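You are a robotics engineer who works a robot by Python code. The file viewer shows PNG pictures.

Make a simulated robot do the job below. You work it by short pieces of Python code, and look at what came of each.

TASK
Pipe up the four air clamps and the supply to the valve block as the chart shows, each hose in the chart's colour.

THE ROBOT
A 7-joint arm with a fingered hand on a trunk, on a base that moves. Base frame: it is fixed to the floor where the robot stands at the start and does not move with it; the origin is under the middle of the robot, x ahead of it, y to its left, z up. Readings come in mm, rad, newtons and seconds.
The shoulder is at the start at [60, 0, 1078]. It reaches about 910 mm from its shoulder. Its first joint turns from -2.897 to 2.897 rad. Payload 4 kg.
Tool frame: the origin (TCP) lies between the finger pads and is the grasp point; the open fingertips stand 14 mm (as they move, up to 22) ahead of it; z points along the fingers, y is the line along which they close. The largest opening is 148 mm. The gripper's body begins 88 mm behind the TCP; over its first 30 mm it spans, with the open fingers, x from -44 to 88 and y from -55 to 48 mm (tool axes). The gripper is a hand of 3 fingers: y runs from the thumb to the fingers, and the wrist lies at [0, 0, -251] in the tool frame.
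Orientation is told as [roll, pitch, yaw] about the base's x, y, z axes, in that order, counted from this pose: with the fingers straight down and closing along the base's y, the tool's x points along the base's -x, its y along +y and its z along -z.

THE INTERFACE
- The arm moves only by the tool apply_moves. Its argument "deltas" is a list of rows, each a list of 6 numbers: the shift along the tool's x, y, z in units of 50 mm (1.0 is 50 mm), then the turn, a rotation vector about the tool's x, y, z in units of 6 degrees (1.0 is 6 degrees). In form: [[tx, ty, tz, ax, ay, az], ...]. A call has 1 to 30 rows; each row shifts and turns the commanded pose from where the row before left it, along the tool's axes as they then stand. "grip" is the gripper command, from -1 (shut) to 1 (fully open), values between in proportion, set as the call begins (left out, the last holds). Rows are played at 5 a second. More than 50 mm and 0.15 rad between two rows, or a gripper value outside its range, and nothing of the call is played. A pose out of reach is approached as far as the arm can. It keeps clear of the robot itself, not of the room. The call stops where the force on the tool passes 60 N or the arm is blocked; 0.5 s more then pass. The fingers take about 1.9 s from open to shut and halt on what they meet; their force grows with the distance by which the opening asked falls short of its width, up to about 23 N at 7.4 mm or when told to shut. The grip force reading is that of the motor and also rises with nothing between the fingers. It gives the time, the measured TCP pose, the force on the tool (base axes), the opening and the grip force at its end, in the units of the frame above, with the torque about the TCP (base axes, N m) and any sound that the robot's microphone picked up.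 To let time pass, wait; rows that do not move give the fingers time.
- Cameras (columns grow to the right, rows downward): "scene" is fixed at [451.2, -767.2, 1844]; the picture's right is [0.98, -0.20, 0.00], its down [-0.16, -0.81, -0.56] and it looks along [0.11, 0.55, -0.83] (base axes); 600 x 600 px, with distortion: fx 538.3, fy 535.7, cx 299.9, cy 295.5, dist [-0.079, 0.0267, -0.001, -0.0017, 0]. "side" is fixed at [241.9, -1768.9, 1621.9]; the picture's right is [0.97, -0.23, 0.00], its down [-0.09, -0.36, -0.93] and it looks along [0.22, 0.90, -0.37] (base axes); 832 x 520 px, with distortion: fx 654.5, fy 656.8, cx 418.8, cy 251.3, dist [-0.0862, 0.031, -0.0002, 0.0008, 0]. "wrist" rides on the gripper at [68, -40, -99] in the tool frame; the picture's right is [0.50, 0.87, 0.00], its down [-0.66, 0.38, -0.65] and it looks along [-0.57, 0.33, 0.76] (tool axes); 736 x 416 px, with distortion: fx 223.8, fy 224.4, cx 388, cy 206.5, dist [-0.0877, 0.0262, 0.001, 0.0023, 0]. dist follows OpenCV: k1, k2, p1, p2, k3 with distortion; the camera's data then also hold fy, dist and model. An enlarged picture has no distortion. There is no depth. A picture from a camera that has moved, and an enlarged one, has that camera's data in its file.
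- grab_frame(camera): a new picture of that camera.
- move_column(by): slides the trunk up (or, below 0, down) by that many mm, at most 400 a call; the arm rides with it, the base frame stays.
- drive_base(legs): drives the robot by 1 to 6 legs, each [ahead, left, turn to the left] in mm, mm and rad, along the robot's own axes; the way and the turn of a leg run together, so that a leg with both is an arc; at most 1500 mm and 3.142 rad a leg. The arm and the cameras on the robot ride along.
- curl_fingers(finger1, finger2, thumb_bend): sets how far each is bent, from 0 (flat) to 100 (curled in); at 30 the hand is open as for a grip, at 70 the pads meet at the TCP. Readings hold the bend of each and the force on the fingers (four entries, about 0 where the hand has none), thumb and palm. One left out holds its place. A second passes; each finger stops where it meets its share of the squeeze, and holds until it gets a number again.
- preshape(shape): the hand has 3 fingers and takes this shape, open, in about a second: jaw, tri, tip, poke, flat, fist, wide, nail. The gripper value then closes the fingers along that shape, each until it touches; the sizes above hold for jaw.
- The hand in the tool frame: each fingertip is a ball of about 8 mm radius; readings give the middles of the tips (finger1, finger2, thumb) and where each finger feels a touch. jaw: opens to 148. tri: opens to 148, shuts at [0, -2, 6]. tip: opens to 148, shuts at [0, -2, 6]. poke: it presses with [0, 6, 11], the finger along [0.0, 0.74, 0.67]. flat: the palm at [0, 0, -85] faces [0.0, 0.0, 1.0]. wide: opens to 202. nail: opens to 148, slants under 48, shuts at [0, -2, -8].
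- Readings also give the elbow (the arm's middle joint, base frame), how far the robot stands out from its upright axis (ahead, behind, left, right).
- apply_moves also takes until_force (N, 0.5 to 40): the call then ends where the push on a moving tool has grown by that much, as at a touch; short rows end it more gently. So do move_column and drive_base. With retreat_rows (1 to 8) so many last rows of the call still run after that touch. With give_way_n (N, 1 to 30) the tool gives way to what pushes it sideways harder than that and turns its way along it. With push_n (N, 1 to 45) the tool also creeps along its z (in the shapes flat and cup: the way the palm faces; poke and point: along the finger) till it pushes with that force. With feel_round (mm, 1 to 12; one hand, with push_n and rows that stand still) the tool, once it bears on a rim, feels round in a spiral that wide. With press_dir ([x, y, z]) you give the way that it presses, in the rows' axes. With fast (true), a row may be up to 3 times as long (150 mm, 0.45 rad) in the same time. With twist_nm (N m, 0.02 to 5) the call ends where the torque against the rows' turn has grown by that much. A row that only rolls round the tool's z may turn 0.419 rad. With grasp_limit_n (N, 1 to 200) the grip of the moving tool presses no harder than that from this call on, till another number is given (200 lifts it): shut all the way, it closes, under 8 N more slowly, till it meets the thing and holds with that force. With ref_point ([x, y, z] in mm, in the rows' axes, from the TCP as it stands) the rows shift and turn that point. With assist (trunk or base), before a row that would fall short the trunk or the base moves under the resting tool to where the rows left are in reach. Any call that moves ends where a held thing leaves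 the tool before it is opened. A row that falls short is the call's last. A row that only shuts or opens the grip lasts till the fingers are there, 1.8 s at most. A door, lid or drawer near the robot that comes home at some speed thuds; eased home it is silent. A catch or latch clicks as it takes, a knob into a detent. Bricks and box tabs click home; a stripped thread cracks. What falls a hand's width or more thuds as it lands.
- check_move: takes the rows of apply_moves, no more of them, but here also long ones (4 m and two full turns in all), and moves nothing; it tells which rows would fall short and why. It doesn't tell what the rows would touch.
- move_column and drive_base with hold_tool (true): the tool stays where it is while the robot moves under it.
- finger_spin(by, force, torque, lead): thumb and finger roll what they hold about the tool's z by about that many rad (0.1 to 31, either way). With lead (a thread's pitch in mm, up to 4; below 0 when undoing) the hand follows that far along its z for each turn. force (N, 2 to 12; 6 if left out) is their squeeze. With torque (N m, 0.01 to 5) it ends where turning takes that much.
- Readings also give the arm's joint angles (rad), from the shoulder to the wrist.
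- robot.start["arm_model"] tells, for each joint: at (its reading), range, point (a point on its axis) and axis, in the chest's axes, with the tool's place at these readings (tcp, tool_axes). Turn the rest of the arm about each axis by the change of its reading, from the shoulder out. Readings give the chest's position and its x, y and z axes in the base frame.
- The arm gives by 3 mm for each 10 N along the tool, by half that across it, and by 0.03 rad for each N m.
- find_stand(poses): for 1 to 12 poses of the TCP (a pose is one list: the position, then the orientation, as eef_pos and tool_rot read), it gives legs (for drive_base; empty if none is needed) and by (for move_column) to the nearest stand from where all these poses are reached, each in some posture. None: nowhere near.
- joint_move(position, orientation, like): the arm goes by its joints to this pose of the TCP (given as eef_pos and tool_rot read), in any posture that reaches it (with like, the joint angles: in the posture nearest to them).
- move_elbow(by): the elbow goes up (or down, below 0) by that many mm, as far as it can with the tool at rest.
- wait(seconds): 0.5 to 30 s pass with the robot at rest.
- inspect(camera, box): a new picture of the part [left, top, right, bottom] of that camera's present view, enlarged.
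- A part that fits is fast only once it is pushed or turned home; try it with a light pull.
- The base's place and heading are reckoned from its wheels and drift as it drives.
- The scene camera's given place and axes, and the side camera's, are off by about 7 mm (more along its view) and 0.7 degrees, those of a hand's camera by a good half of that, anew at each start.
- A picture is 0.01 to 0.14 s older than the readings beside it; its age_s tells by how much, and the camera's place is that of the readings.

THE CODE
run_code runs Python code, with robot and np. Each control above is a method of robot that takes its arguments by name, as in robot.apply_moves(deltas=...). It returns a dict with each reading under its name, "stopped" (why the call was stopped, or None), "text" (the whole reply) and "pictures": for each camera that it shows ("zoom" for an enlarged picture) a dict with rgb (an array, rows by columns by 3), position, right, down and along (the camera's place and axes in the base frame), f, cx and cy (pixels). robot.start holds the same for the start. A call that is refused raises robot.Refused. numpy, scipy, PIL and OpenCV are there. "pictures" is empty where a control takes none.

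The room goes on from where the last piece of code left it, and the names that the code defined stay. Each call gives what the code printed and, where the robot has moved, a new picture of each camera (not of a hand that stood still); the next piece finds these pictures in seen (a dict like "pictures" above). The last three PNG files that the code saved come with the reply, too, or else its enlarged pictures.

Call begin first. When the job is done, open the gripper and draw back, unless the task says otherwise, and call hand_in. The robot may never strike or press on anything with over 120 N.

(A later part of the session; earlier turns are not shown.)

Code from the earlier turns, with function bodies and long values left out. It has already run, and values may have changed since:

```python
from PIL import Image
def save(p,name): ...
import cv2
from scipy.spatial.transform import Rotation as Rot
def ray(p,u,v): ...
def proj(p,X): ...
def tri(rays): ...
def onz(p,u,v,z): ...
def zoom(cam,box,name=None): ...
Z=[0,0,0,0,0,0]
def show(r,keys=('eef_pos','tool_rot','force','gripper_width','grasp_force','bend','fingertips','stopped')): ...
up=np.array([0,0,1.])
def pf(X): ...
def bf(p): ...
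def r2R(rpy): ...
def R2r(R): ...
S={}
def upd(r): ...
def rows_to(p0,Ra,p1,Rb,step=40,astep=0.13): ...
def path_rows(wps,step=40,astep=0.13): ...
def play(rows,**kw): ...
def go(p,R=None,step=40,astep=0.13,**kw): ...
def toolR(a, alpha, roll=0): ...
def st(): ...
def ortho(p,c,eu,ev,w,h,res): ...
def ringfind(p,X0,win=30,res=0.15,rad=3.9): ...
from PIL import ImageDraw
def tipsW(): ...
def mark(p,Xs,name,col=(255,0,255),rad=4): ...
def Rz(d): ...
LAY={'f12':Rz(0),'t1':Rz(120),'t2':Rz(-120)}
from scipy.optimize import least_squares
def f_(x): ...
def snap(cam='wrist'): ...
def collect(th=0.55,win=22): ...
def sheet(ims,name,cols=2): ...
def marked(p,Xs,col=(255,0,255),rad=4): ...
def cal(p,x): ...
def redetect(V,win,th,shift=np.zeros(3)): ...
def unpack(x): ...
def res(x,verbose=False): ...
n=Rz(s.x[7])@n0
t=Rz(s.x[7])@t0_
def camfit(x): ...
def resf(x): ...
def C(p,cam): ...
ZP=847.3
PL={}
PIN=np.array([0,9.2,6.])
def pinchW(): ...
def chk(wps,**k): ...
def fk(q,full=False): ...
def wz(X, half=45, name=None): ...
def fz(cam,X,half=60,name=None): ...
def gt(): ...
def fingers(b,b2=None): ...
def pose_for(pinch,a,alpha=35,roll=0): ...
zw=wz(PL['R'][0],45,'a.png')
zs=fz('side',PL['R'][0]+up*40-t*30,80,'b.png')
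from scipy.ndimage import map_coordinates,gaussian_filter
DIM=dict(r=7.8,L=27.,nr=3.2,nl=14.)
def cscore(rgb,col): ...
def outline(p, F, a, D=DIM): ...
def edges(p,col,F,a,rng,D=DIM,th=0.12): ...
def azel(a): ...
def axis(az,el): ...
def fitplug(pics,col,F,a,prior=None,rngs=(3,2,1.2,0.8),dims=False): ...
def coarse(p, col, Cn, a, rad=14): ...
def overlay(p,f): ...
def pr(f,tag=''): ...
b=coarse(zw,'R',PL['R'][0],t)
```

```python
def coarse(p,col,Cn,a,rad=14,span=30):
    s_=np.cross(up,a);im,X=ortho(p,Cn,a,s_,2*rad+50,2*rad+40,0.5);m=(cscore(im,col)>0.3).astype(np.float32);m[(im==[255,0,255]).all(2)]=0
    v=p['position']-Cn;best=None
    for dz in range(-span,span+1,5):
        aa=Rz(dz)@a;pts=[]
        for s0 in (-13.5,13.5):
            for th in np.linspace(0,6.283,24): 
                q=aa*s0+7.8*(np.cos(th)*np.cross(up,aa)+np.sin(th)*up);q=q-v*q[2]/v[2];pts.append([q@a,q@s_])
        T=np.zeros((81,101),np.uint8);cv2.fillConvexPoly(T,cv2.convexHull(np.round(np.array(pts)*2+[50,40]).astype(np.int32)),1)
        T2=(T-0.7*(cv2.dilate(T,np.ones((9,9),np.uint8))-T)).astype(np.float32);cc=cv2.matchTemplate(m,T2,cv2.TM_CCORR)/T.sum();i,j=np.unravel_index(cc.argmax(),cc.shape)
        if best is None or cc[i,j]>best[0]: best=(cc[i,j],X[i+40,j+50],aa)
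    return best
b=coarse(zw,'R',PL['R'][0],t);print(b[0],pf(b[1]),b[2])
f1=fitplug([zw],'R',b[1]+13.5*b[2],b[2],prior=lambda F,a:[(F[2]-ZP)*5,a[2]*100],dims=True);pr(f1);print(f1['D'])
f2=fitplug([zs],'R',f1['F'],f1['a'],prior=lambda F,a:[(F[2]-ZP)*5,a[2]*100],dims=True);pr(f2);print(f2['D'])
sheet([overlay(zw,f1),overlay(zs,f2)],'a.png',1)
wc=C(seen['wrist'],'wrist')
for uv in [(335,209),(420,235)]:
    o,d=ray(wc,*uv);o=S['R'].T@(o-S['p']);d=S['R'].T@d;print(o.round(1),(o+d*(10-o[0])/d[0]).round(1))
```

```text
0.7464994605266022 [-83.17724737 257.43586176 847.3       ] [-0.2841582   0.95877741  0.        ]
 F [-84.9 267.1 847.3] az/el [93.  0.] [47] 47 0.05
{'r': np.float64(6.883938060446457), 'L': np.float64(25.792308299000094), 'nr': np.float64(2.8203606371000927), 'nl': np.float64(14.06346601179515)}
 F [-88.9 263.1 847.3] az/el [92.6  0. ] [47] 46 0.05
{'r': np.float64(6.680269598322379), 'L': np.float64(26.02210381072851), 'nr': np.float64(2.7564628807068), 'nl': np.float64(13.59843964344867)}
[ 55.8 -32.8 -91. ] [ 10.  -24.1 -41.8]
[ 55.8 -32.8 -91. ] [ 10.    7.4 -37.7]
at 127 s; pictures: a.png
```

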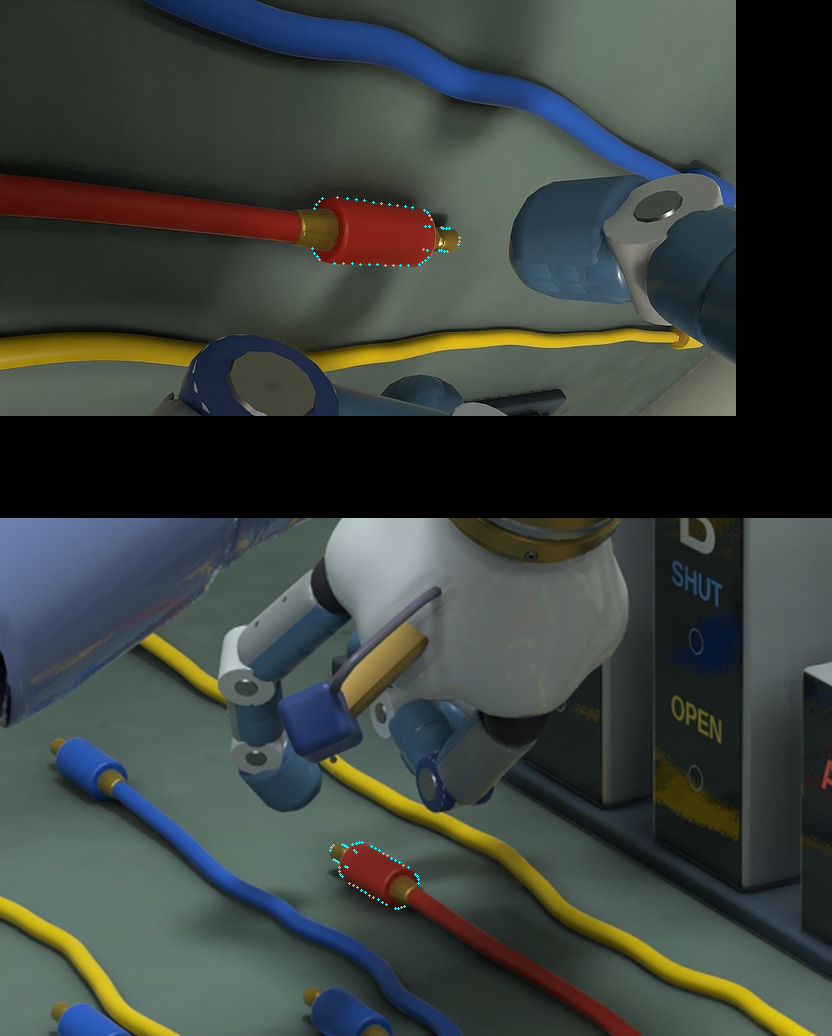

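```python
DIM=dict(r=6.85,L=26.,nr=2.8,nl=14.)
AL=40
def pose_for(pinch,a,alpha=None,roll=0):
    G=toolR(a,AL if alpha is None else alpha,roll);return np.array(pinch)-G@PIN,G
fingers(66)
go(*pose_for(bf([-90,350,885]),t));go(*pose_for(bf([-86,350,858]),t));st()
r=go(S['p']-up*18,None,step=1.5,until_force=2.0);st();print(r['text'])
print('tips',pf(tipsW()).round(1))
upd(robot.wait(seconds=0.5));st();print('tips',pf(tipsW()).round(1))
go(S['p']+up*25);st()
```

```text
pf [-84.3 340.3 857. ] rot [0.701, 0.005, 0.283] F [-0.5, 0.4, -1.3] q [ 0.02  0.78  0.75  0.99  0.13  1.19 -1.14] elb [-370.   19. 1027.] bend [66.0, 66.0, 100.0] ff [0.0, 0.1, 0.1, 0.1, 0.0, 0.0] t 130.1 
STOPPED stopped in row 8: the force on the tool changed by as much as was asked; the commanded pose now lies on the row's line, as far along as the tool got
pf [-85.2 338.8 850.1] rot [0.699, 0.005, 0.281] F [0.5, 0.0, 1.2] q [ 0.04  0.78  0.75  1.01  0.13  1.17 -1.15] elb [-369.   20. 1029.] bend [66.0, 66.0, 100.0] ff [0.0, 1.0, 0.0, 0.0, 0.0, 0.0] t 132.1 stopped in row 8: the force on the tool changed by as much as was asked; the commanded pose now lies on the row's line, as far along as the tool got
time: 132.1
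eef_pos: [634.2, 255.3, 850.1]
tool_rot: [0.699, 0.005, 0.281]
force: [0.5, 0.0, 1.2]
moment: [-0.02, -0.05, 0.0]
gripper_width: 36.1
grasp_force: 0.5
shape: fingers
bend: [66.0, 66.0, 100.0]
finger forces: [0.0, 1.0, 0.0, 0.0, 0.0, 0.0]
fingertips: [[12.5, 7.6, 6.1], [-13.8, 7.1, 5.4], [0.1, 27.4, -38.3]]
touch: [-, [-15.2, 1.9, 13.0], -]
joint angles: [0.035, 0.778, 0.754, 1.014, 0.129, 1.169, -1.15]
elbow: [453.0, -131.1, 1029.3]
joints allow a turn about the tool's z of: [4.363, -2.269]
trunk travel left (down, up): [-243.0, 347.0]
robot x, y, heading: [153.1, -232.4, 0.261]
stands out: [649.0, 318.0, 365.0, 318.0]
chest position: [151.6, -231.4, 807.1]
chest axes: [[0.9647, 0.2634, 0.0], [-0.2634, 0.9647, -0.0001], [0.0, 0.0001, 1.0]]
stopped in row 8: the force on the tool changed by as much as was asked; the commanded pose now lies on the row's line, as far along as the tool got
tips [[-97.7 348.6 850.4]
 [-71.4 347.6 850.5]
 [-85.1 335.1 897. ]]
pf [-85.  338.7 849.9] rot [0.699, 0.005, 0.281] F [0.14, -0.02, 0.29] q [ 0.04  0.78  0.75  1.01  0.13  1.17 -1.15] elb [-369.   20. 1029.] bend [66.0, 66.0, 100.0] ff [0.2, 0.1, 0.1, 0.0, 0.0, 0.1] t 132.6 
tips [[-97.2 348.2 849.2]
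 [-72.7 350.7 850.4]
 [-84.9 335.1 896.8]]
pf [-86.4 338.5 875.5] rot [0.699, 0.005, 0.281] F [1.1, -0.1, 0.3] q [ 0.01  0.77  0.75  0.94  0.13  1.24 -1.12] elb [-372.   22. 1031.] bend [66.0, 66.0, 100.0] ff [0.1, 0.0, 0.0, 0.0, 0.0, 0.0] t 133.3
at 133 s; pictures: scene, wrist, side
```

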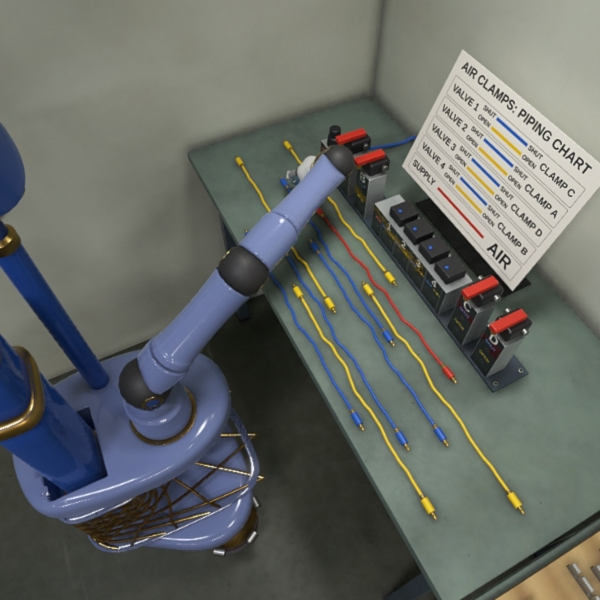

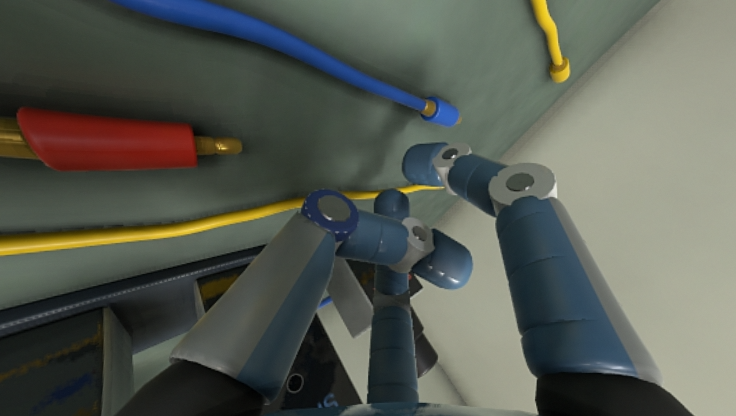

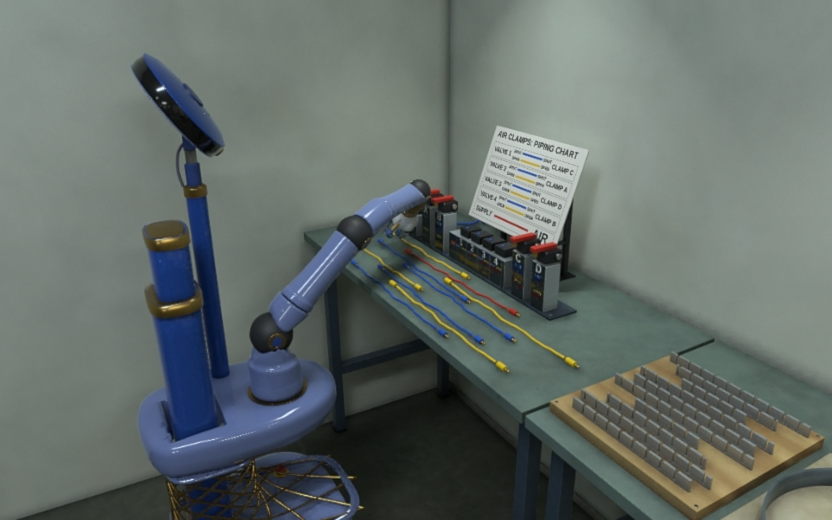

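```python
ZT=841.4;ZP=848.3;ZG=851.0
flat=lambda F,a:[(F[2]-ZP)*5,a[2]*100]
def settle(p,R,tol=0.4,it=3,**kw):
    for i in range(it):
        if np.linalg.norm(S['p']-p)<tol and np.linalg.norm(Rot.from_matrix(S['R'].T@R).as_rotvec())<0.008: break
        play(path_rows([(p,R)])+[Z],**kw)
    return np.linalg.norm(S['p']-p)
f1=fitplug([zw],'R',f1['F'],f1['a'],prior=flat);pr(f1)
fingers(60)
GB=18
go(*pose_for(f1['F']-GB*f1['a']+up*22,f1['a']))
zw=wz(f1['F']-10*f1['a'],35);f=fitplug([zw],'R',f1['F'],f1['a'],prior=flat);pr(f)
g=f['F']-GB*f['a'];g[2]=ZG
go(*pose_for(g+up*5,f['a']),step=10);print(settle(*pose_for(g,f['a'])));st();print(pf(tipsW()).round(1))
zw2=wz(f['F']-10*f['a'],35);f2=fitplug([zw2],'R',f['F'],f['a'],prior=flat);pr(f2)
sheet([overlay(zw,f),overlay(zw2,f2)],'a.png',1)
```

```text
F [-85.5 266.2 848.3] az/el [92.7 -0.1] [47] 46 0.08
 F [-86.1 265.1 848.3] az/el [93.  -0.1] [47] 45 0.08
1.1126796590363845
pf [-84.1 236.8 848.9] rot [0.697, -0.006, 0.339] F [-0.4, 0.0, 0.1] q [ 0.26  0.74  0.79  1.11  0.18  1.27 -1.36] elb [-384.  -36. 1040.] bend [60.0, 60.0, 100.0] ff [0.0, 0.0, 0.0, 0.0, 0.0, 0.0] t 137.9 
[[-107.9  249.7  852.4]
 [ -61.5  252.3  852.9]
 [ -84.3  233.3  895.9]]
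 F [-84.2 265.3 848.3] az/el [93.  0.] [45] 43 0.1
at 138 s; pictures: scene, wrist, side, a.png
```

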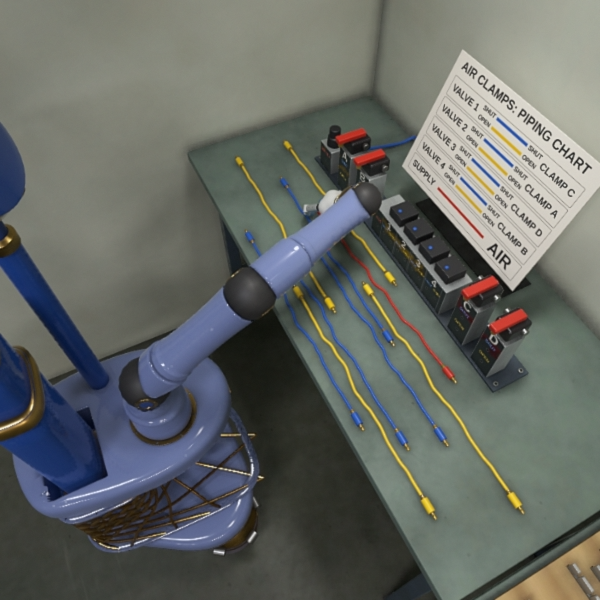

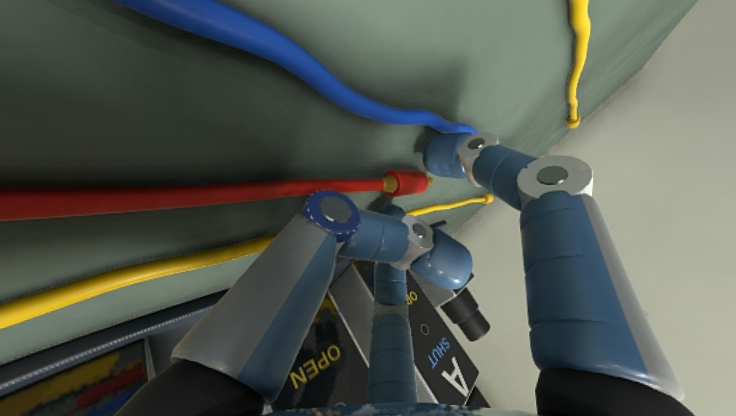

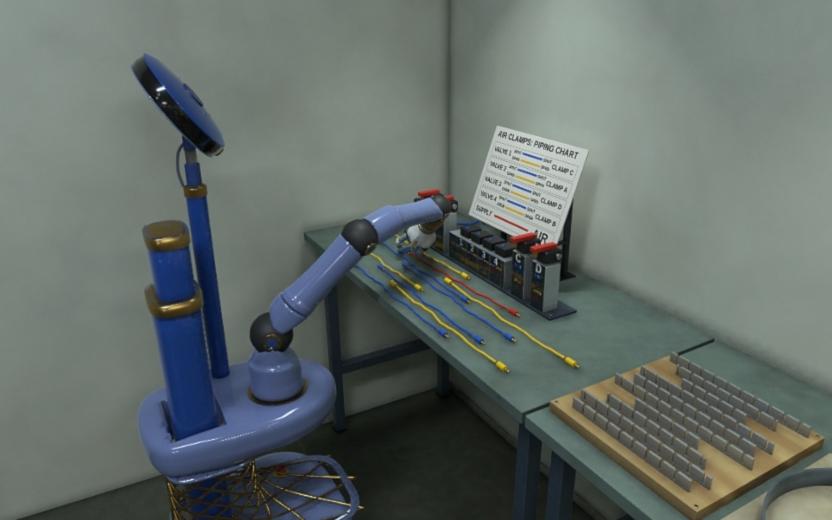

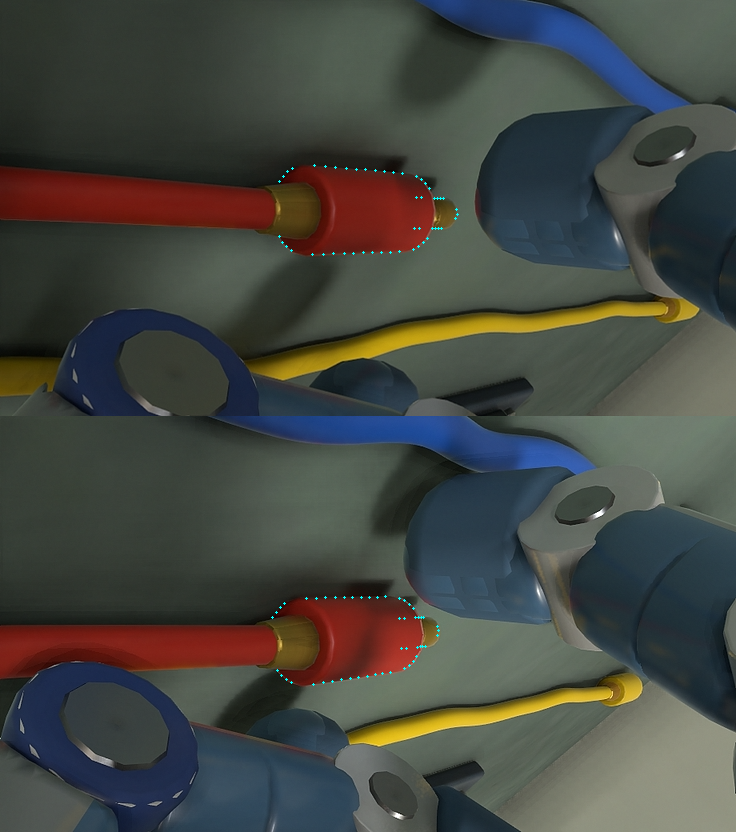

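```python
r=fingers(75);print(r['text'])
r=upd(robot.wait(seconds=1));show(r,('bend','fingertips','finger forces','touch','grasp_force','force'))
zw2=wz(f['F']-10*f['a'],35);f2=fitplug([zw2],'R',f['F'],f['a'],prior=flat);pr(f2)
sheet([overlay(zw2,f2)],'a.png',1)
```

```text
time: 139.1
eef_pos: [663.5, 157.8, 851.4]
tool_rot: [0.698, -0.009, 0.338]
force: [-0.8, 1.7, 3.6]
mean force: [-0.46, 0.72, 1.68]
moment: [0.03, 0.02, 0.02]
gripper_width: 36.5
grasp_force: 7.1
shape: fingers
bend: [67.0, 68.0, 100.0]
finger forces: [6.8, 6.6, 0.1, 0.0, 0.0, 0.1]
fingertips: [[12.1, 4.5, 5.1], [-12.7, 5.1, 5.4], [-0.6, 28.1, -39.5]]
touch: [[6.4, 4.0, 6.5], [-5.2, 4.1, 5.7], -]
joint angles: [0.265, 0.737, 0.792, 1.107, 0.18, 1.271, -1.354]
elbow: [454.6, -188.5, 1039.8]
trunk travel left (down, up): [-243.0, 347.0]
robot x, y, heading: [153.1, -232.4, 0.261]
stands out: [654.0, 319.0, 324.0, 318.0]
chest position: [151.5, -231.4, 807.1]
chest axes: [[0.9647, 0.2635, 0.0002], [-0.2635, 0.9647, -0.0001], [-0.0002, 0.0001, 1.0]]
{'bend': [67.0, 68.0, 100.0], 'fingertips': [[12.1, 4.5, 5.1], [-12.7, 5.1, 5.4], [0.3, 28.4, -40.9]], 'finger forces': [6.8, 6.7, 0.1, 0.1, 0.1, 0.0], 'touch': [[7.8, 3.9, 7.1], [-5.8, 3.6, 6.6], None], 'grasp_force': 6.5, 'force': [-0.3, 1.0, 4.3]}
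 F [-86.4 265.5 848.3] az/el [92.1 -0. ] [24] 21 0.07
at 140 s; pictures: scene, wrist, side, a.png
```

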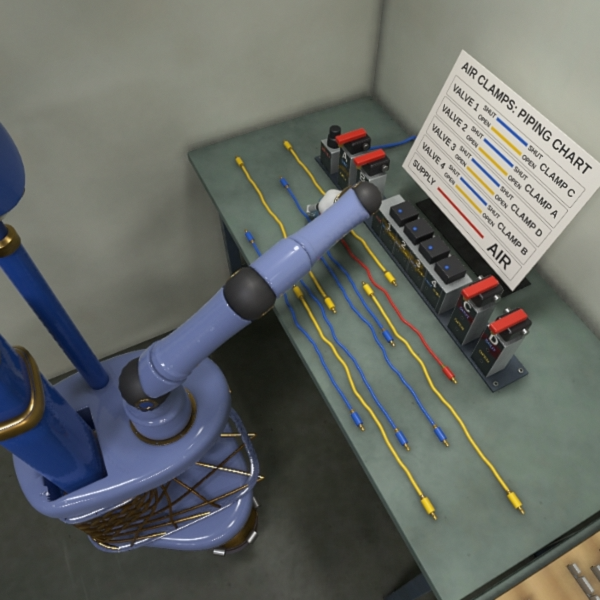

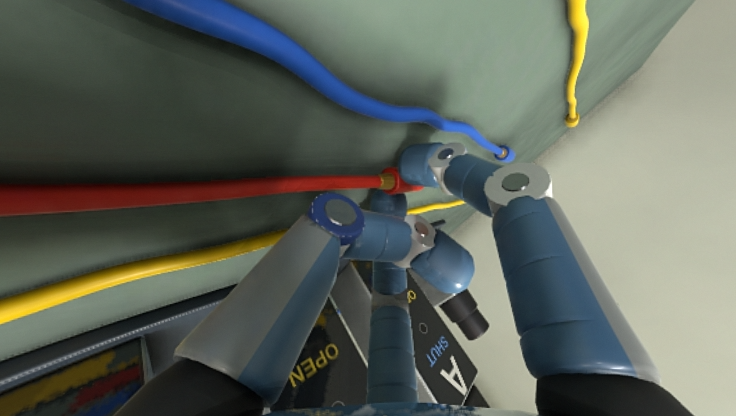

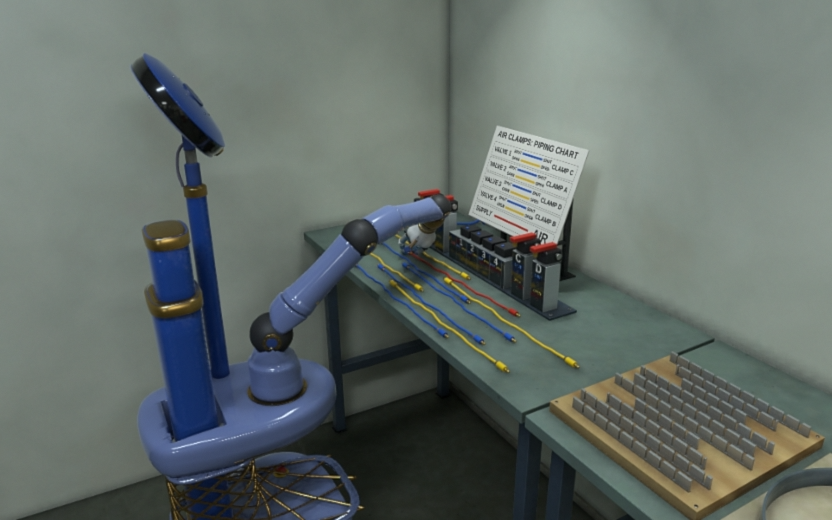

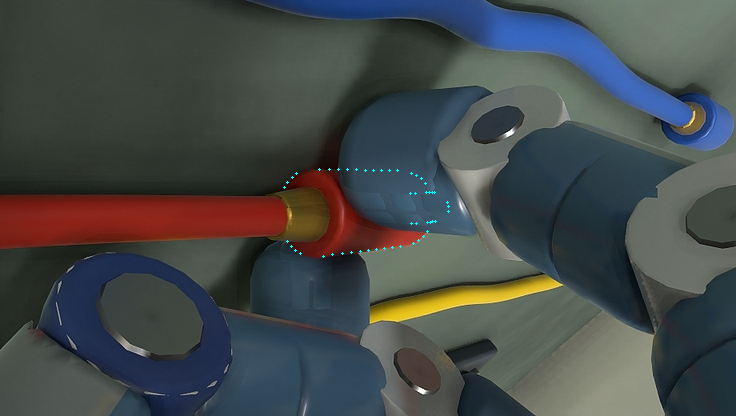

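```python
def fs(): 
    r=S['r'];print('tips',r['fingertips'][:2],'ff',r['finger forces'][:3],'touch',r.get('touch'))
go(S['p']+up*35,step=8);upd(robot.wait(seconds=1));st();fs()
PIN=np.array([0,5,5.3])
Fh=pinchW()+21*f['a']
zw2=wz(Fh-10*f['a'],35);zs=fz('side',Fh,60)
f2=fitplug([zw2],'R',Fh,f['a']);pr(f2);print(pf(pinchW()))
sheet([overlay(zw2,f2),overlay(zs,f2)],'a.png',1)
```

```text
pf [-83.6 234.9 885.5] rot [0.697, -0.004, 0.338] F [0.45, 0.15, 0.04] q [ 0.24  0.73  0.79  1.    0.18  1.36 -1.31] elb [-380.  -28. 1045.] bend [68.0, 69.0, 100.0] ff [5.8, 6.1, 0.0, 0.0, 0.1, 0.1] t 142.6 
tips [[11.7, 2.6, 4.8], [-11.8, 2.9, 5.2]] ff [5.8, 6.1, 0.0] touch [[6.5, 2.2, 6.0], [-6.0, 1.8, 6.4], None]
 F [-88.6 265.9 884.3] az/el [93.1  1.2] [8] 7 0.05
[-83.94106909 242.15494649 884.64571976]
at 143 s; pictures: scene, wrist, side, a.png
```

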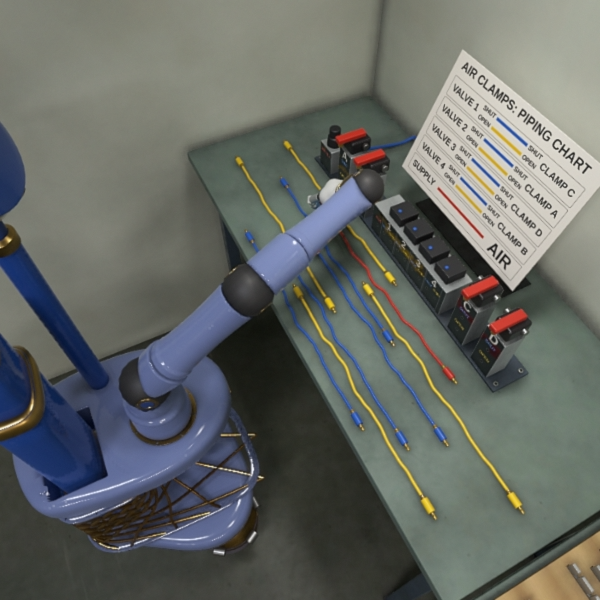

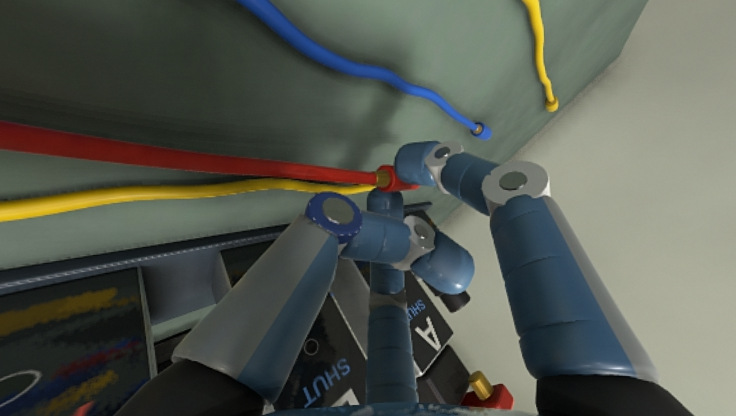

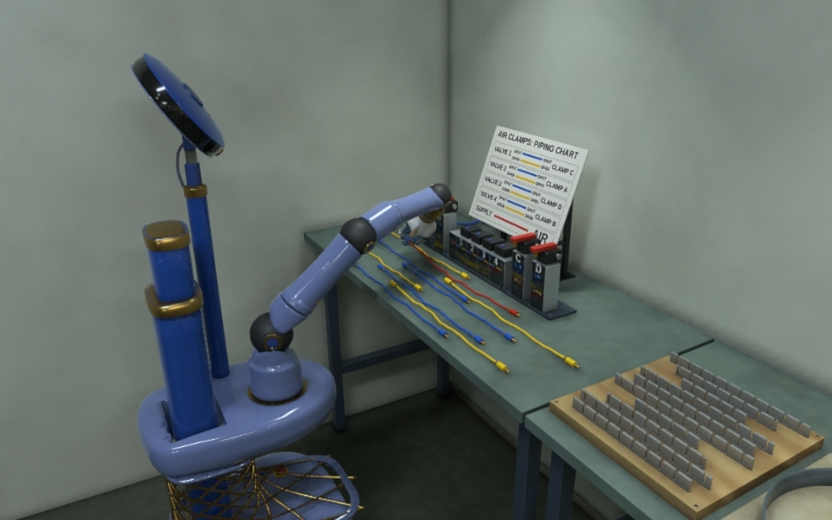

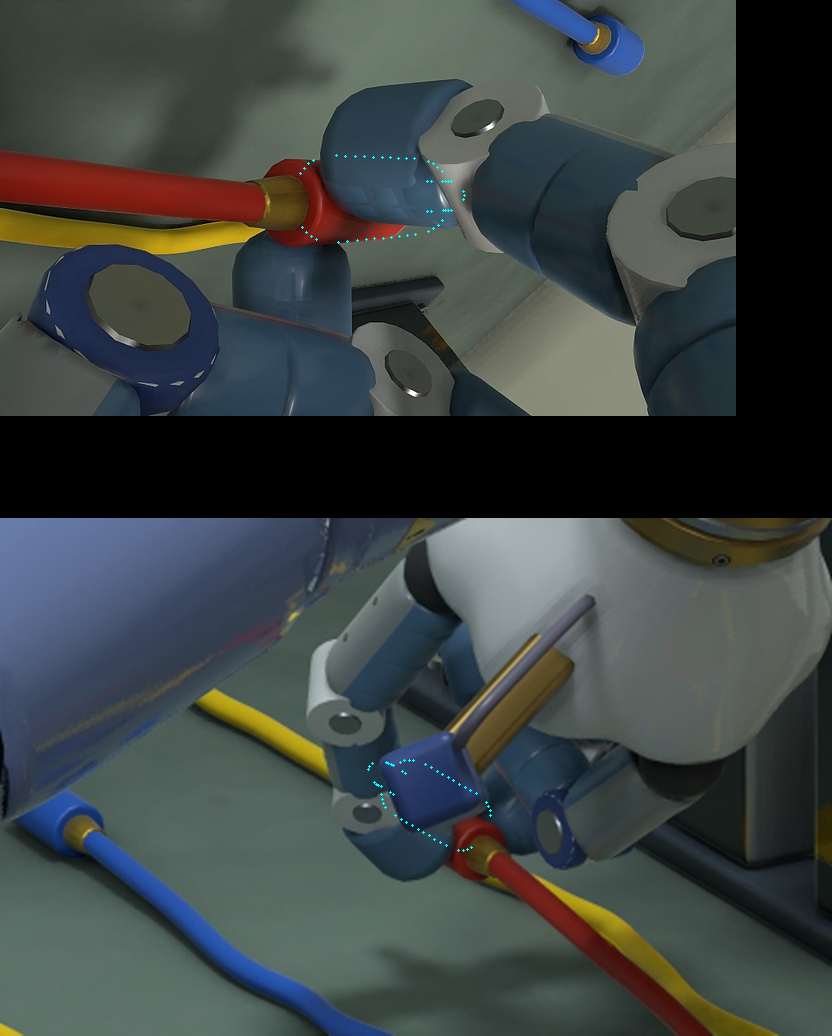

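```python
PIN=np.array([0,2.8,5.0])
play(path_rows([pose_for(bf([-100,330,900]),axis(np.radians(70),0)),pose_for(bf([-100,385,895]),axis(np.radians(20),0)),pose_for(bf([-75,385.5,877]),n)],step=15,astep=0.08)+[Z,Z]);st();fs()
Fh=pinchW()+21*n
zw2=wz(Fh+10*n,45);zs=fz('side',Fh,50);zq=fz('scene',Fh,50)
fg=dict(F=Fh,a=n,D=DIM)
sheet([overlay(zs,fg),overlay(zq,fg),overlay(zw2,fg)],'a.png',2)
```

```text
STOPPED stopped in row 16: the held thing left the tool; the commanded pose is now the measured one
pf [-104.7  364.3  898.7] rot [0.705, -0.002, -0.632] F [-0.8, 0.7, 0.5] q [-0.34  0.35  0.36  1.43 -0.16  0.68  0.05] elb [-489.   66. 1112.] bend [72.0, 72.0, 100.0] ff [0.0, 0.0, 0.0, 0.0, 0.0, 0.1] t 146.1 stopped in row 16: the held thing left the tool; the commanded pose is now the measured one
tips [[6.7, 2.0, 2.7], [-5.2, 2.1, 2.0]] ff [0.0, 0.0, 0.0] touch None
at 146 s; pictures: scene, wrist, side, a.png
```

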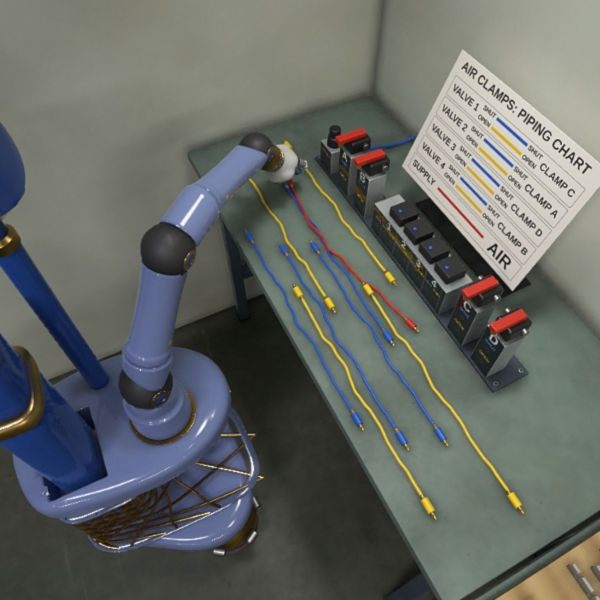

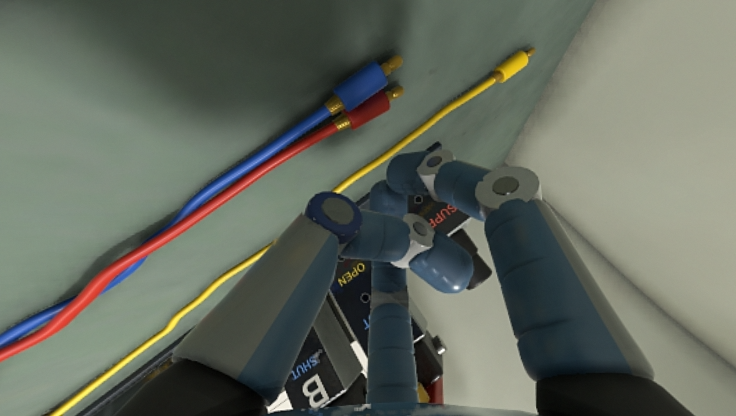

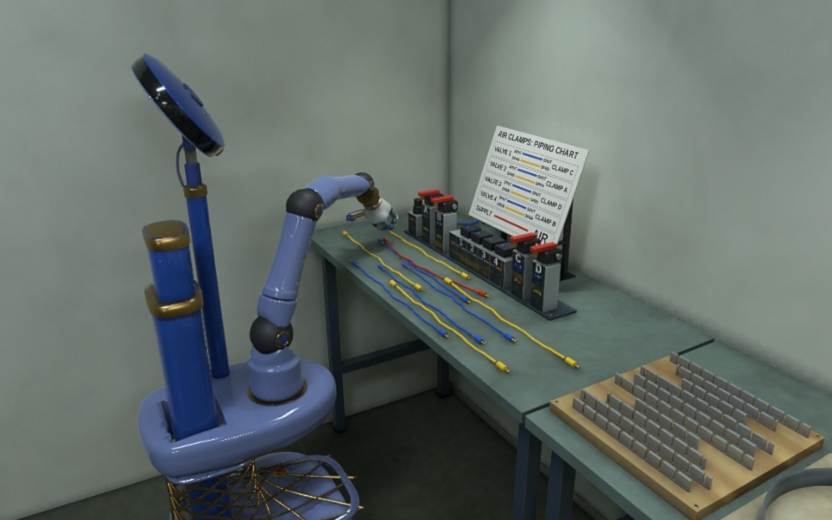

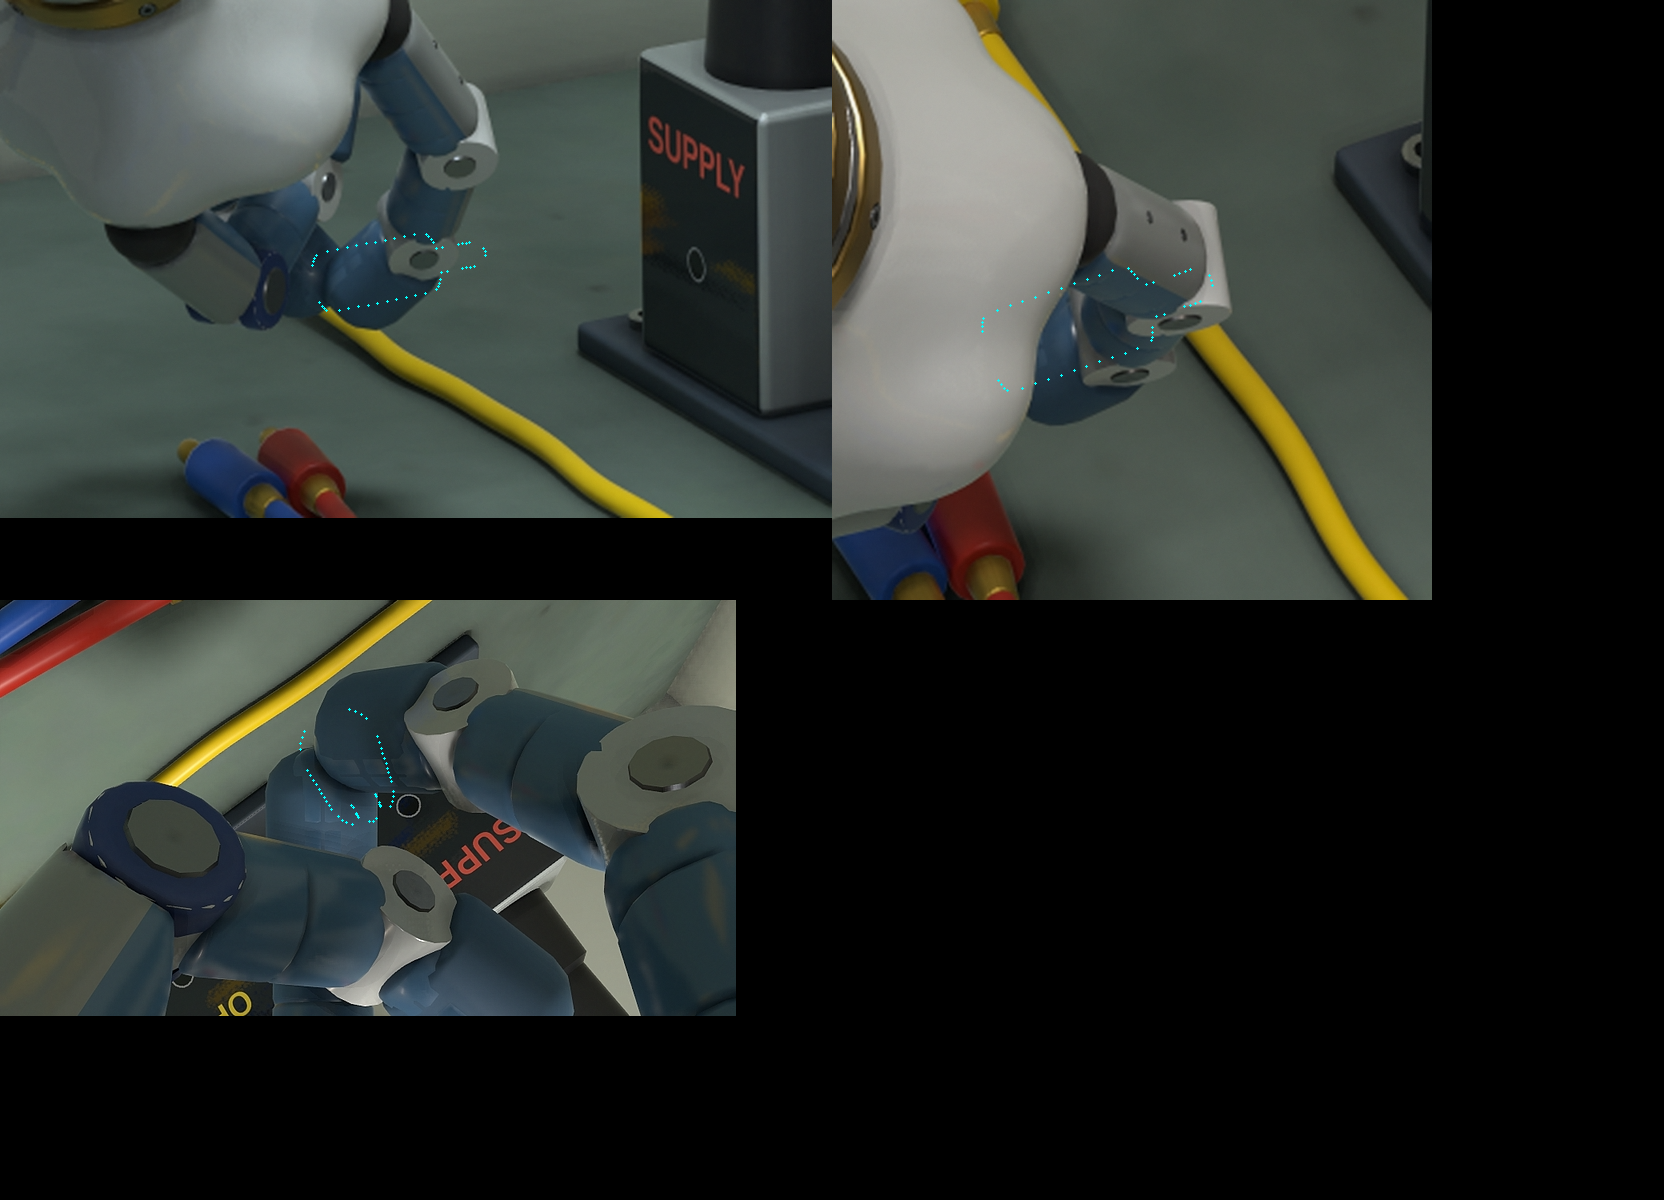

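```python
MISHAP=['red plug slipped from pinch, fell ~5cm onto table (t=146)']
def park(tt=200):
    play(path_rows([(S['p']*[1,1,0]+up*max(S['p'][2],980),None),pose_for(bf([-330,tt,1080]),n,20)]))
def tablemap(name='map.png',t0=-620,t1=620,n0=-330,n1=40,res=1.0,tiles=3):
    c=bf([(n0+n1)/2,(t0+t1)/2,ZT+4]);out=None;sc0=C(robot.start['pictures']['scene'],'scene');pics=[]
    for i in range(tiles):
        ta,tb=t0+(t1-t0)*i/tiles,t0+(t1-t0)*(i+1)/tiles
        uv=proj(sc0,[bf([a,b,ZT]) for a in (n0,n1) for b in (ta,tb)]);lo=np.clip(uv.min(0)-5,0,599);hi=np.clip(uv.max(0)+5,1,600)
        z=C(zoom('scene',[*lo,*hi]),'scene');pics.append(z);im,X=ortho(z,c,-t,-n,t1-t0,n1-n0,res)
        if out is None: out=im.copy()
        m=(pf(X)[...,1]>=ta)&(pf(X)[...,1]<=tb);out[m]=im[m]
    out[(out==[255,0,255]).all(2)]=0
    im=Image.fromarray(out);d=ImageDraw.Draw(im)
    for tt in range(-600,601,100):
        if t0<=tt<=t1: x=(t1-tt)/res;d.line([x,im.height-12,x,im.height],fill=(255,255,255));d.text((x+2,im.height-12),str(tt))
    for nn in range(-300,1,50):
        if n0<=nn<=n1: y=(n1-nn)/res;d.line([0,y,10,y],fill=(255,255,255));d.text((12,y-5),str(nn))
    im.save(name);S['map']=(t1,n1,res,pics);return pics
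def mp(x,y): t1,n1,res,_=S['map'];return bf([n1-y*res,t1-x*res,ZP])
fingers(60);park();st();tablemap();
```

```text
pf [-336.2  199.7 1084.7] rot [0.35, 0.001, -1.281] F [0.7, 0.1, 0.2] q [-0.4  -0.1   0.32  1.22 -0.19  1.75  0.64] elb [-629.   19. 1146.] bend [60.0, 60.0, 100.0] ff [0.0, 0.0, 0.0, 0.0, 0.0, 0.0] t 150.0
at 150 s; pictures: scene, wrist, side, map.png
```

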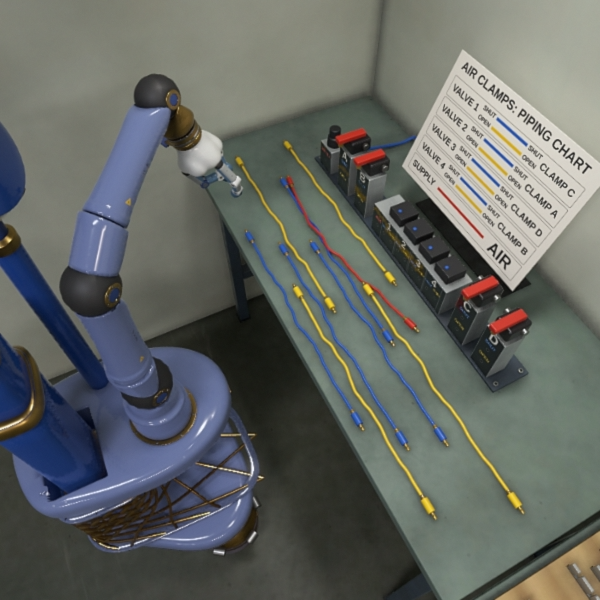

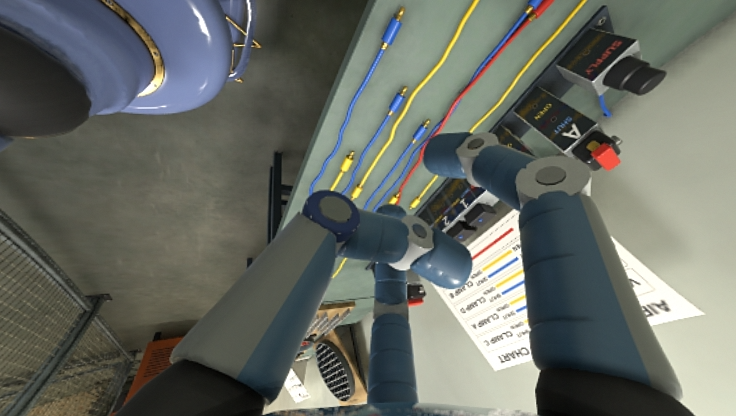

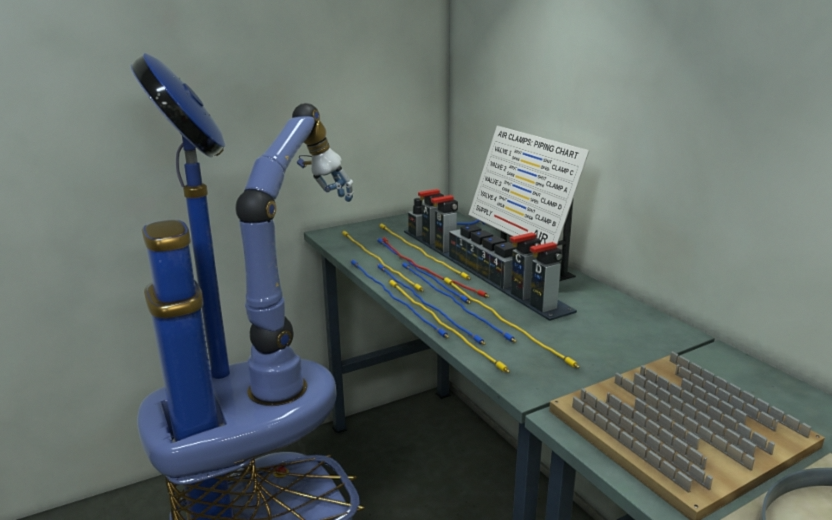

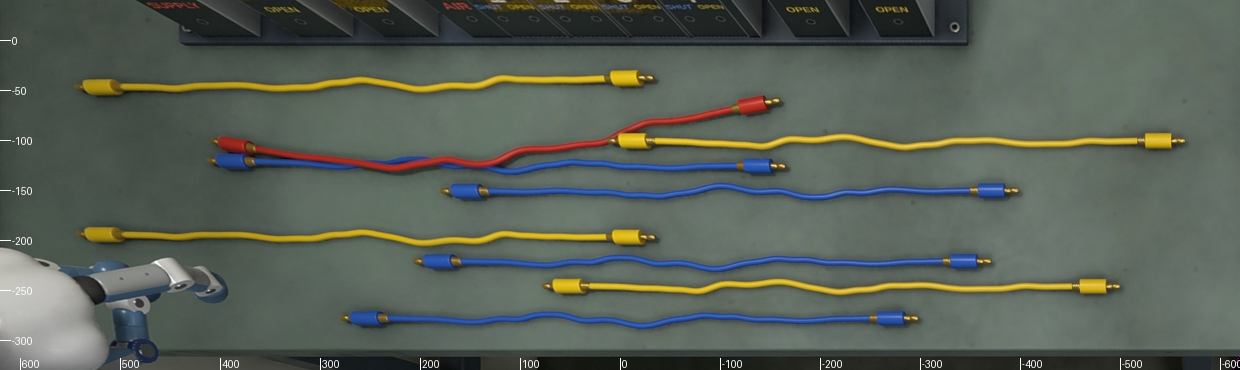

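```python
upd(robot.apply_moves(deltas=[Z]*8,grip=-0.2));print(S['r']['bend'],S['r']['fingertips'])
for b2 in [80,85,90,95]:
    upd(robot.curl_fingers(finger2=b2));upd(robot.curl_fingers(finger2=b2,finger1=60,thumb_bend=60));print(b2,S['r']['bend'],S['r']['fingertips'])
```

```text
[54.0, 54.0, 54.0] [[33.0, 19.3, 5.9], [-32.0, 17.5, 5.3], [-0.1, -37.6, 6.3]]
80 [60.0, 80.0, 60.0] [[23.0, 13.6, 6.6], [7.7, -4.8, -9.3], [-0.6, -26.5, 5.9]]
85 [60.0, 85.0, 61.0] [[23.0, 13.6, 6.6], [12.2, -6.8, -16.5], [0.4, -19.0, -1.9]]
90 [60.0, 90.0, 61.0] [[23.0, 13.6, 6.6], [15.2, -9.2, -26.8], [0.1, -17.5, -1.7]]
95 [60.0, 95.0, 61.0] [[23.0, 13.6, 6.6], [16.1, -9.8, -35.5], [0.1, -17.5, -1.7]]
at 160 s; pictures: scene, wrist, side
```

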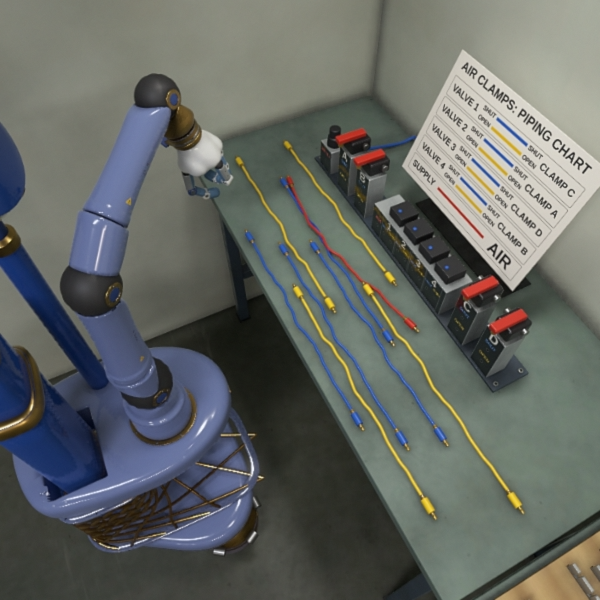

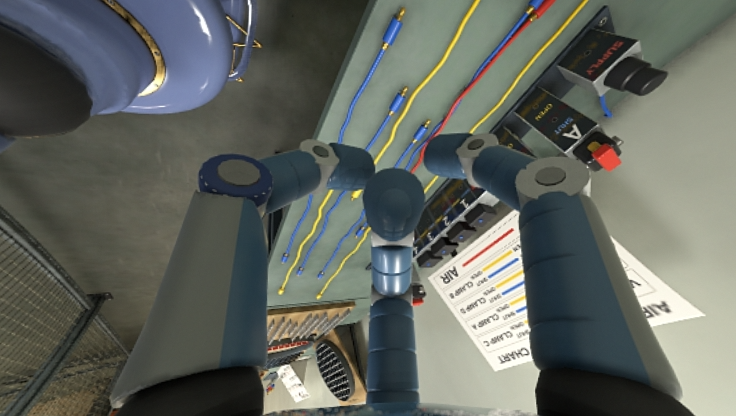

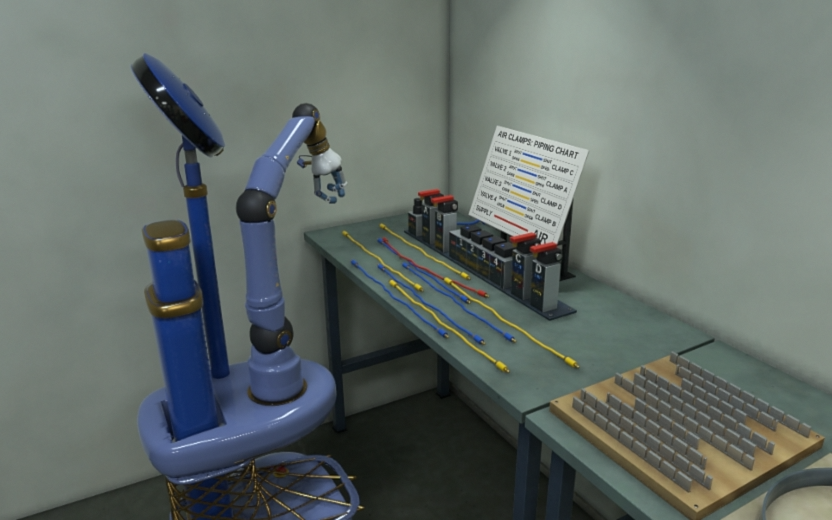

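```python
def arm_hand(tb=66):
    upd(robot.curl_fingers(finger1=52,thumb_bend=48))
    upd(robot.curl_fingers(finger2=80));upd(robot.curl_fingers(finger2=80))
    upd(robot.curl_fingers(thumb_bend=tb));upd(robot.curl_fingers(thumb_bend=tb))
    upd(robot.curl_fingers(finger2=100));upd(robot.curl_fingers(finger2=100,finger1=57))
    print(S['r']['bend'],S['r']['fingertips'],S['r']['finger forces'])
arm_hand()
L1=LAY['t1'];PIN=np.array([0,6,5.5]);AL=42
def pose_for(pinch,a,alpha=None,roll=0):
    G=toolR(a,AL if alpha is None else alpha,roll);return np.array(pinch)-G@PIN,G@L1
def gtips(): return np.array(S['r']['fingertips'])@L1.T
print(gtips().round(1))
wps=[pose_for(bf([-230,300,1000]),axis(0.5,0)),pose_for(bf([-195,480,900]),t)];chk(wps)
play(path_rows(wps));st()
zw=wz(PL['Y2'][0],45)
b=coarse(zw,'Y',PL['Y2'][0],t);print(b[0],pf(b[1]))
f=fitplug([zw],'Y',b[1]+13*b[2],b[2],prior=flat,dims=True);pr(f);print(f['D'])
sheet([overlay(zw,f)],'a.png',1)
```

```text
[56.0, 100.0, 67.0] [[30.0, 17.4, 6.2], [18.2, -9.9, -45.1], [-0.4, -8.5, -0.5]] [0.0, 0.0, 0.1, 0.0, 0.0, 0.0]
[[-30.1  17.3   6.2]
 [ -0.5  20.7 -45.1]
 [  7.6   3.9  -0.5]]
every row is in reach
fingertips at the last pose, as now bent (base frame): [[516.0, 378.0, 907.0], [497.0, 339.0, 947.0], [485.0, 353.0, 903.0]]
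pf [-194.7  474.3  899.6] rot [-0.415, 0.622, -1.938] F [-0.3, 0.4, -0.2] q [-0.33  0.56  0.51  1.16  0.34  1.01  1.09] elb [-437.   83. 1075.] bend [56.0, 100.0, 67.0] ff [0.1, 0.0, 0.0, 0.0, 0.0, 0.1] t 173.1 
0.847365817303212 [-194.05146931  512.21354995  847.3       ]
 F [-194.4  525.4  848.3] az/el [89.7 -0. ] [51] 49 0.02
{'r': np.float64(6.9541310007832235), 'L': np.float64(25.68094512382291), 'nr': np.float64(2.8246175220136243), 'nl': np.float64(13.895907811494327)}
at 173 s; pictures: scene, wrist, side, a.png
```

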